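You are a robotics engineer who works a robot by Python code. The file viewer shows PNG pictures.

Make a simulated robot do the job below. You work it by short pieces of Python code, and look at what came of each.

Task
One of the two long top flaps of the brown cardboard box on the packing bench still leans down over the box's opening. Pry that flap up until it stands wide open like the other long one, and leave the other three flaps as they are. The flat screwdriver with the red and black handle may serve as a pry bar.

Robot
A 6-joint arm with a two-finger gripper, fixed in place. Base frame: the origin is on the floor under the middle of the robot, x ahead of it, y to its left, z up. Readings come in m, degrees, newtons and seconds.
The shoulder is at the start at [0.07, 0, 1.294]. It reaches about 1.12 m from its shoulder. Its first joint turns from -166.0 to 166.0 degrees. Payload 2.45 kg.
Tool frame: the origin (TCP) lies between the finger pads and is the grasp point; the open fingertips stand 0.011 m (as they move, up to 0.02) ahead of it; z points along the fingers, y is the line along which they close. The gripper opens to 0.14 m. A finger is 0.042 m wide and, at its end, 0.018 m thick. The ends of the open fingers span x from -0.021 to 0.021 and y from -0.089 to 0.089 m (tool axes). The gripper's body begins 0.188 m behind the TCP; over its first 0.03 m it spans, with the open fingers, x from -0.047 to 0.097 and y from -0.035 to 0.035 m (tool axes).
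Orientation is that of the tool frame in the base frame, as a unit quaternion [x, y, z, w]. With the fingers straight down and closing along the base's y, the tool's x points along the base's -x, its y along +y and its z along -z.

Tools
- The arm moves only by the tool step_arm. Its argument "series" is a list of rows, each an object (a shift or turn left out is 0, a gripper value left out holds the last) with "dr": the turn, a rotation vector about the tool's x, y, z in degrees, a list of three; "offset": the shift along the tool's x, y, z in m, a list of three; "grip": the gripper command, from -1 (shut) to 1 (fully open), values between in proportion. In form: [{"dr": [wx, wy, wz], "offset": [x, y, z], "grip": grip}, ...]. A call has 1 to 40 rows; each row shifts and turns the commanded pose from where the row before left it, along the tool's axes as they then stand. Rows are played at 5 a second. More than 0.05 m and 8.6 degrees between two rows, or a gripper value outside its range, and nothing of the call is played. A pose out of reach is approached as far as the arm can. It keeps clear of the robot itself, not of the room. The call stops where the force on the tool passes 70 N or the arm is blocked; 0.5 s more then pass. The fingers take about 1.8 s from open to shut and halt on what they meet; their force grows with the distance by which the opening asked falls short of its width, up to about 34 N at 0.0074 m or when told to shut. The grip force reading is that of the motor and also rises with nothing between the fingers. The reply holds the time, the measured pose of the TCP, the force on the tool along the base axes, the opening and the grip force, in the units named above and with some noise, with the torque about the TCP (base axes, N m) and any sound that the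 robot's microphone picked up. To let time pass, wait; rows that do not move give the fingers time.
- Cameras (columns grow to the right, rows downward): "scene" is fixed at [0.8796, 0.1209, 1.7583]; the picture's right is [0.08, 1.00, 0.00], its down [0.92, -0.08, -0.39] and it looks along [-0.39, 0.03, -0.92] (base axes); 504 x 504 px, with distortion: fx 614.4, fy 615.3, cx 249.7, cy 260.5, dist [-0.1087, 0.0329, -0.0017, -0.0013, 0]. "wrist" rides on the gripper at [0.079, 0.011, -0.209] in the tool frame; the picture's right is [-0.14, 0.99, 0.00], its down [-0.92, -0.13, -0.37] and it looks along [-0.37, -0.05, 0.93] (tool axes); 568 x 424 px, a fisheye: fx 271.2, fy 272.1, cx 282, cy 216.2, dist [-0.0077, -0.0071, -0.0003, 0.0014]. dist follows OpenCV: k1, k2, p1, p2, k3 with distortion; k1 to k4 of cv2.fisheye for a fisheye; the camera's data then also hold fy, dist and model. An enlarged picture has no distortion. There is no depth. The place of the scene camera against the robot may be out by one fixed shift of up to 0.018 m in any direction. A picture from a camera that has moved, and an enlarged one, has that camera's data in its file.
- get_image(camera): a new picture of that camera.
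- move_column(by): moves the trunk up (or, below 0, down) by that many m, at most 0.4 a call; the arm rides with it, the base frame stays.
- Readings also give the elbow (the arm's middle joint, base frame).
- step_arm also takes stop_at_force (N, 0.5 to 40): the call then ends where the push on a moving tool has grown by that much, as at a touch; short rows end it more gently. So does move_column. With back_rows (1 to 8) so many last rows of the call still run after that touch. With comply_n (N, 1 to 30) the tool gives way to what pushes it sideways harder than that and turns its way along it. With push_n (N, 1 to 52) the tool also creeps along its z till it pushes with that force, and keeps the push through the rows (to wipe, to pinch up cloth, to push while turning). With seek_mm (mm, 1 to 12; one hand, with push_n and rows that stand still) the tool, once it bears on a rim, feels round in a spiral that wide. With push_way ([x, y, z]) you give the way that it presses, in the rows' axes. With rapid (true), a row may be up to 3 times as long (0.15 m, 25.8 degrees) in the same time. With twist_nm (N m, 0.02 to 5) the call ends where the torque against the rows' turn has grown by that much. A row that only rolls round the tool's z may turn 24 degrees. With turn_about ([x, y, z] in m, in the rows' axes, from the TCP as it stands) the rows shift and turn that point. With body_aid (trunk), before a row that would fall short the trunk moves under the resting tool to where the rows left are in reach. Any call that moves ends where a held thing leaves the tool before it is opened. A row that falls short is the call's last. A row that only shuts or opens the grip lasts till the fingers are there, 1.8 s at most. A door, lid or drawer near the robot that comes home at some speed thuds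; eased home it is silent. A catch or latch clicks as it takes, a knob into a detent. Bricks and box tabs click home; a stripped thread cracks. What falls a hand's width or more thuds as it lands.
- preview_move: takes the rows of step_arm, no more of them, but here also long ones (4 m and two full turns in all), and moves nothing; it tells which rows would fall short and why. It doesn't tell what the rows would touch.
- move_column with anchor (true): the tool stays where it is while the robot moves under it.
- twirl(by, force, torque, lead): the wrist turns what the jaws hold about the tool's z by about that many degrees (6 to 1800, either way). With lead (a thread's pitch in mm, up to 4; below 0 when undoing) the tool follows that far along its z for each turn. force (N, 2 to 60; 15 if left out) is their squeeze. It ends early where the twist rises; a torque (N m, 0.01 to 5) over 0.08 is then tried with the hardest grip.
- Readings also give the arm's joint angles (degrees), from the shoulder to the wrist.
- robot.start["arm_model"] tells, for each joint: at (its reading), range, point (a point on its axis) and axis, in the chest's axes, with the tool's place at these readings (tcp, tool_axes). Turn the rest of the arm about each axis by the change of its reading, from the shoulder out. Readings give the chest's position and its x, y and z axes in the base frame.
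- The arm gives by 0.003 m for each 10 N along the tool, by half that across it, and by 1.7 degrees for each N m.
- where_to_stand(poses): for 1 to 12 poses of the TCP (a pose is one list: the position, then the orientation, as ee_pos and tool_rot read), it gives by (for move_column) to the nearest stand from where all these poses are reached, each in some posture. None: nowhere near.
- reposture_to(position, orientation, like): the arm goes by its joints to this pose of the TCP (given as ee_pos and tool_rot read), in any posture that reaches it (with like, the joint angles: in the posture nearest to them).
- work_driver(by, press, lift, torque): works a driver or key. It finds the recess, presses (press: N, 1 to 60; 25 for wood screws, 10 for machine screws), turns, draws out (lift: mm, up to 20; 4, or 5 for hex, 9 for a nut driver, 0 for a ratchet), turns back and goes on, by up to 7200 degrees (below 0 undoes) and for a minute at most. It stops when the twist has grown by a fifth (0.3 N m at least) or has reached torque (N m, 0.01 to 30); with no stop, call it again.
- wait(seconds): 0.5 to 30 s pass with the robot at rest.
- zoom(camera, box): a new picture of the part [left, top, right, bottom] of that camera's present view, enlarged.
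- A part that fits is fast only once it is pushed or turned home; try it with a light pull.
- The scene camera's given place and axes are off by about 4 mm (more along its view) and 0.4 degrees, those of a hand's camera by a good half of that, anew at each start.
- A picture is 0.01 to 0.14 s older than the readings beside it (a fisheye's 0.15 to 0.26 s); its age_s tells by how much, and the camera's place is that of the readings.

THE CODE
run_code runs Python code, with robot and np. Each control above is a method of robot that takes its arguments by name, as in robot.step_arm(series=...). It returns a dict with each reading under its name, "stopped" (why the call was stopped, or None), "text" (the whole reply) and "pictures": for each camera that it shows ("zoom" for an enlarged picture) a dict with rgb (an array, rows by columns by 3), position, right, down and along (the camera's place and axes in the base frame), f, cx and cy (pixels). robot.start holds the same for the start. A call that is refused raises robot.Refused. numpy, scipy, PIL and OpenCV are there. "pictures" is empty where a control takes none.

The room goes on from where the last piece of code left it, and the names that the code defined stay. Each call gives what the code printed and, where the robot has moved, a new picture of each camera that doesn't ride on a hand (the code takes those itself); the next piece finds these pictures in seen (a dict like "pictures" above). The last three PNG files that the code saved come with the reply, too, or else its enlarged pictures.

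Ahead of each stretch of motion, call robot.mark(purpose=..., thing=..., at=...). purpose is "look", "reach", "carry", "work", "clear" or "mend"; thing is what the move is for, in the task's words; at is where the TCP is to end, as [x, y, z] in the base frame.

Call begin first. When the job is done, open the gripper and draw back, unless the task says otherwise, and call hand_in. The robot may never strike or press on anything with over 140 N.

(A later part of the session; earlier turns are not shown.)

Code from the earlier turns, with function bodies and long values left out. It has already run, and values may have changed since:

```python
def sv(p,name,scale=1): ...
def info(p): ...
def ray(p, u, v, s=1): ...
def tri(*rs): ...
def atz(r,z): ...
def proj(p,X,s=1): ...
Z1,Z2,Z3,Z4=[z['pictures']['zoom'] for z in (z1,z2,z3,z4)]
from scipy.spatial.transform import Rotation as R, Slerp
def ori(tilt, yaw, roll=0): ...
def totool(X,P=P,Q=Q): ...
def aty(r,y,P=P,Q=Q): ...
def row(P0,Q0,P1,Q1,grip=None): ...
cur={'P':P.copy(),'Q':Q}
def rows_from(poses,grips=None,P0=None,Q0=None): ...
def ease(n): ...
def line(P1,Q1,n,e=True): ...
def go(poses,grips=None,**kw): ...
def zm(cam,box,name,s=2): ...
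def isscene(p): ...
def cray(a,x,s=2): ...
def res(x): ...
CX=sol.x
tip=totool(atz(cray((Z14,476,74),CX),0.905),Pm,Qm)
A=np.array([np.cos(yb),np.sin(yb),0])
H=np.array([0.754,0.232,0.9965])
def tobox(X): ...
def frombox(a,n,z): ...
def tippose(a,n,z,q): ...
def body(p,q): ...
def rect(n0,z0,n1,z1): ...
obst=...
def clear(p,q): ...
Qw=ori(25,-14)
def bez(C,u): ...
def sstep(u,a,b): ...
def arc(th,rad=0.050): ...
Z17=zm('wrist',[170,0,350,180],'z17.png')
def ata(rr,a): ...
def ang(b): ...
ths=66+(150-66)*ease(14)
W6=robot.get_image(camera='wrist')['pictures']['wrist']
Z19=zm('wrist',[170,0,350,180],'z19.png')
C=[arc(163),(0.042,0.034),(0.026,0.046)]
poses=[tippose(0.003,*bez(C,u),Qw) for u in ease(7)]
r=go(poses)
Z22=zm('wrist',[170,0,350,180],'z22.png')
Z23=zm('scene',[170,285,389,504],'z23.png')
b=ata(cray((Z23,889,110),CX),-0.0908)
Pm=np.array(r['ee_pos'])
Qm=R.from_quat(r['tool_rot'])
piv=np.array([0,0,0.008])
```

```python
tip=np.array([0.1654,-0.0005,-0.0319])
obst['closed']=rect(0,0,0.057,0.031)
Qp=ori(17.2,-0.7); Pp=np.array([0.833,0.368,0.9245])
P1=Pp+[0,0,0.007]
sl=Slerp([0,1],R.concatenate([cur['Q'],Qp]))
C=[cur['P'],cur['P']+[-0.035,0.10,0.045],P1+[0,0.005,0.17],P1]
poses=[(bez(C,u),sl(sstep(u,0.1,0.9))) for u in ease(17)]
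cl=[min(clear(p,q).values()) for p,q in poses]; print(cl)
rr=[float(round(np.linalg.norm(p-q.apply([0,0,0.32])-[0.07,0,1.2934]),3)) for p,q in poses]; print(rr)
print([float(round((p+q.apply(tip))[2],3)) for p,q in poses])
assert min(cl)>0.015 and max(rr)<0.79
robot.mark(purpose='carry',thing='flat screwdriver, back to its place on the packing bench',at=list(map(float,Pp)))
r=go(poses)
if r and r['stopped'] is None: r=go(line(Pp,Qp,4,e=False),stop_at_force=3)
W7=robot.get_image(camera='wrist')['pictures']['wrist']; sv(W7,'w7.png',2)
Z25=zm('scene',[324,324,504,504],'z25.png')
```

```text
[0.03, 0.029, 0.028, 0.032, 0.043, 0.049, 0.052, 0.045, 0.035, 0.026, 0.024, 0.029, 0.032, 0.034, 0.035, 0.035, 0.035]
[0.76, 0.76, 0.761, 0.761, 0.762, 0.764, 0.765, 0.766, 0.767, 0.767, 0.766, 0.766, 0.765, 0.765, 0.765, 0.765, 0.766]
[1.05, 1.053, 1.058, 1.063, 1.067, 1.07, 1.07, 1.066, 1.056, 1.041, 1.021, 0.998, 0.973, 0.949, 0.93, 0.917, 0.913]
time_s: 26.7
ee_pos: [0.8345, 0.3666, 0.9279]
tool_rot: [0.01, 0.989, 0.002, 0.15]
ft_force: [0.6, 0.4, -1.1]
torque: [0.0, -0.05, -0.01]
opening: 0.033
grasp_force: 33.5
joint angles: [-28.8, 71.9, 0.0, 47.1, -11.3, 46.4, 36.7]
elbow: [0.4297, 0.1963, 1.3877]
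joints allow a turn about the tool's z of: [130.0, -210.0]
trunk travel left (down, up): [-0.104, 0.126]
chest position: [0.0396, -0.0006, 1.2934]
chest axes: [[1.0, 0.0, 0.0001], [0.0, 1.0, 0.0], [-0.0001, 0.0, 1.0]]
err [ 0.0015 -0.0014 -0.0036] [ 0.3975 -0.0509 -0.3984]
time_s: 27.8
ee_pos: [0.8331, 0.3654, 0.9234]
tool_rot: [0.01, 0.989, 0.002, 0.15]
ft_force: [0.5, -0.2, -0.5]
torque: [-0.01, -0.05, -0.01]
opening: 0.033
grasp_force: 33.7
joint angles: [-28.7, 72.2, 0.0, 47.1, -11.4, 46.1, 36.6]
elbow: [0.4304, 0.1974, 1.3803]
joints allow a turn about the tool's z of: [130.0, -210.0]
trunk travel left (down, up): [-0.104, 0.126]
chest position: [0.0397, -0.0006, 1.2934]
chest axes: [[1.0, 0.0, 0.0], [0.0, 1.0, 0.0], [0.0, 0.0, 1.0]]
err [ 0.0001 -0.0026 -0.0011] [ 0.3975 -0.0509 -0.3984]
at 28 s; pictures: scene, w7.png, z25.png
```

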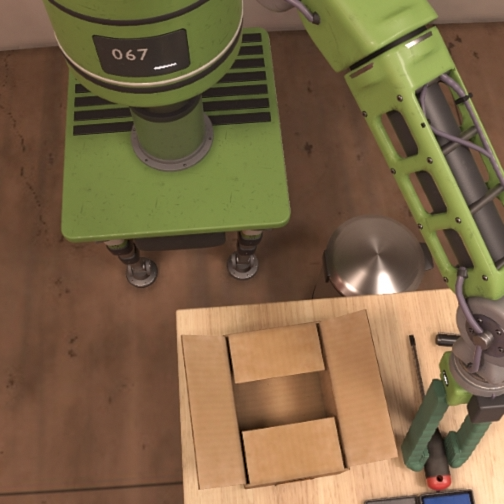

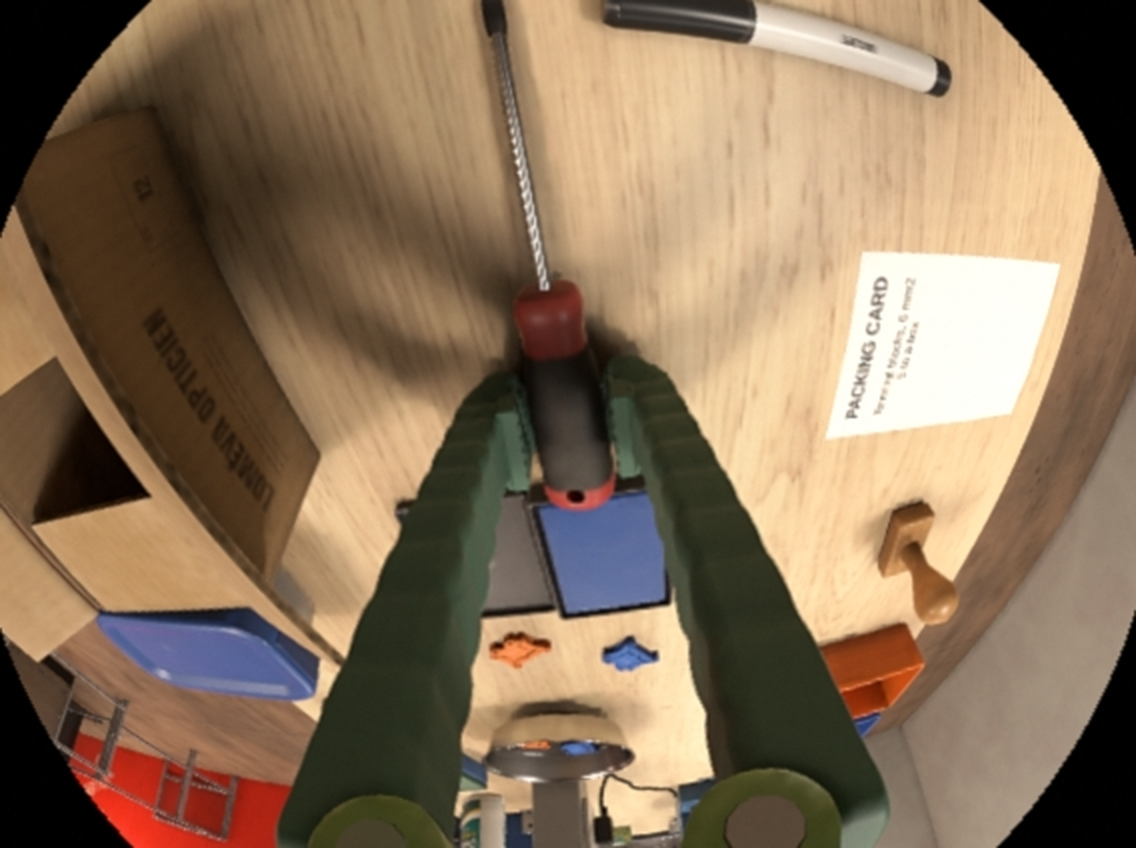

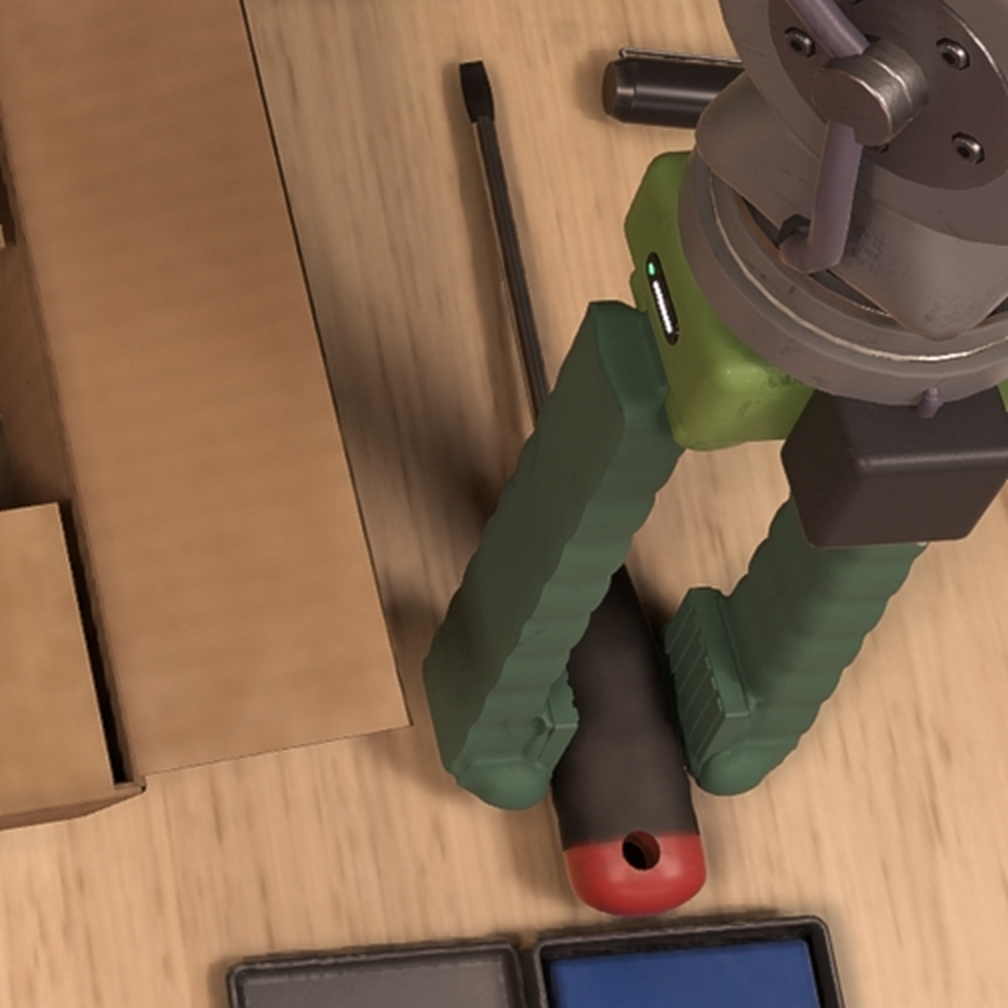

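```python
Pe=np.array([0.765,0.375,1.15])
robot.mark(purpose='clear',thing='flat screwdriver',at=list(map(float,Pe)))
poses=[(cur['P'],cur['Q'])]*2+line(Pe,Qp,11)
grips=[-0.2 if p[2]<1.07 else 1.0 for p,q in poses]
rows=rows_from(poses,grips); rows[0]={'grip':-0.2}; rows[1]={'grip':-0.2}
print(robot.preview_move(series=rows)['text'])
r=robot.step_arm(series=rows); print(r['text']); cur['P']=Pe
W8=robot.get_image(camera='wrist')['pictures']['wrist']; sv(W8,'w8.png',2)
Z26=zm('scene',[170,285,389,504],'z26.png')
Z27=zm('scene',[324,324,504,504],'z27.png')
```

```text
every row is in reach
time_s: 31.4
ee_pos: [0.7682, 0.3746, 1.1503]
tool_rot: [0.006, 0.988, -0.003, 0.152]
ft_force: [-0.5, -0.5, -0.4]
torque: [-0.03, 0.0, 0.04]
opening: 0.14
grasp_force: 0.0
joint angles: [-32.1, 47.6, 0.0, 61.6, -11.4, 56.7, 37.9]
elbow: [0.3539, 0.1751, 1.5459]
joints allow a turn about the tool's z of: [130.0, -210.0]
trunk travel left (down, up): [-0.104, 0.126]
chest position: [0.0398, -0.0006, 1.2933]
chest axes: [[1.0, 0.0, -0.0001], [0.0, 1.0, 0.0], [0.0001, 0.0, 1.0]]
at 31 s; pictures: scene, w8.png, z26.png, z27.png
```

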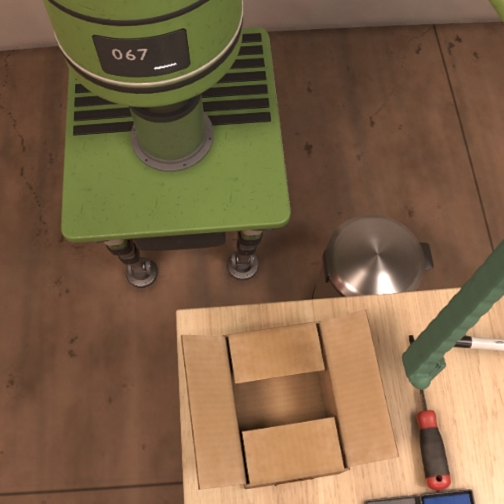

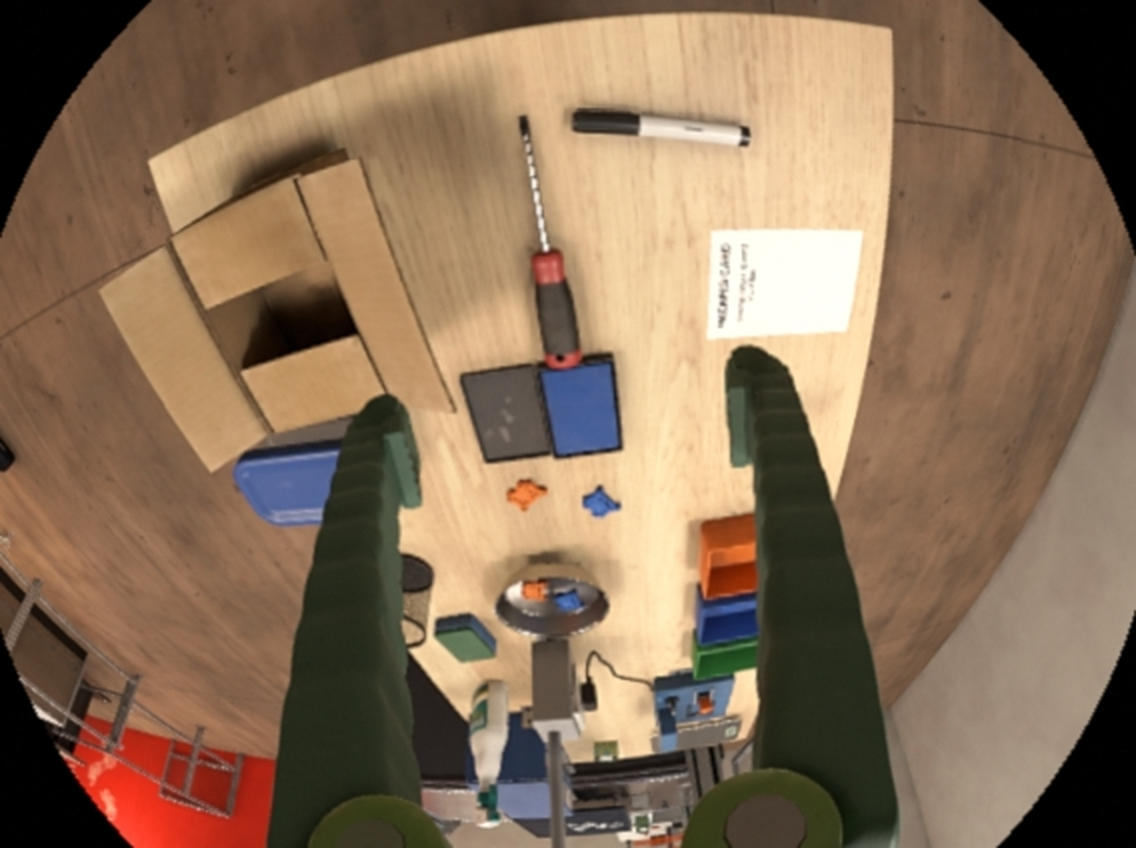

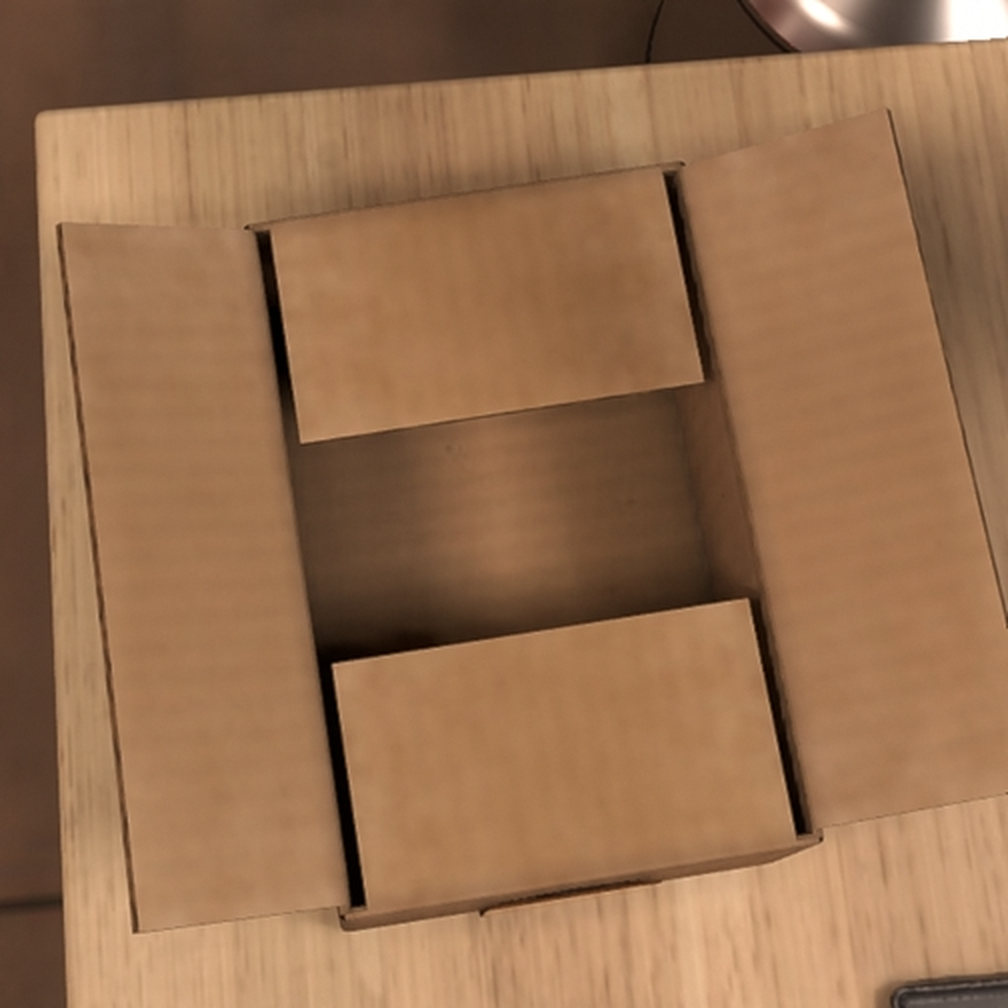

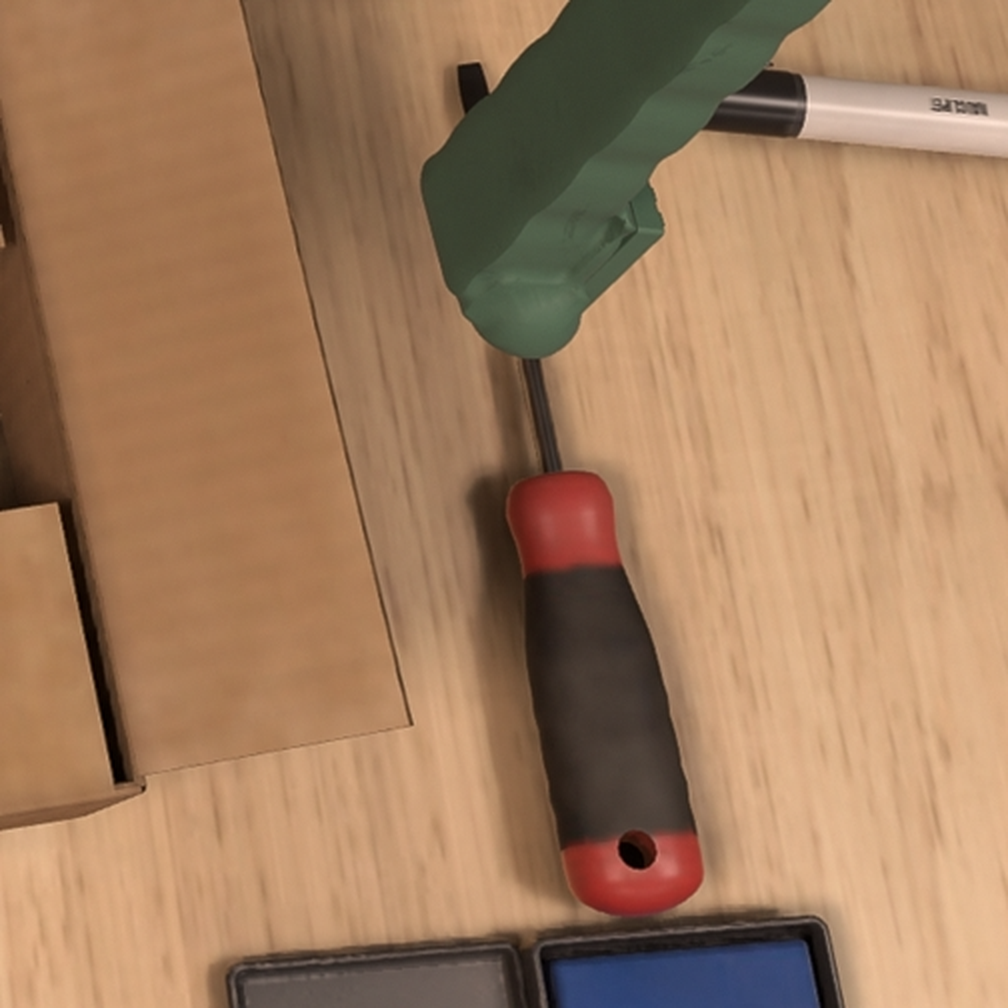

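Request:
hand_in()

```text
Handed in.
```

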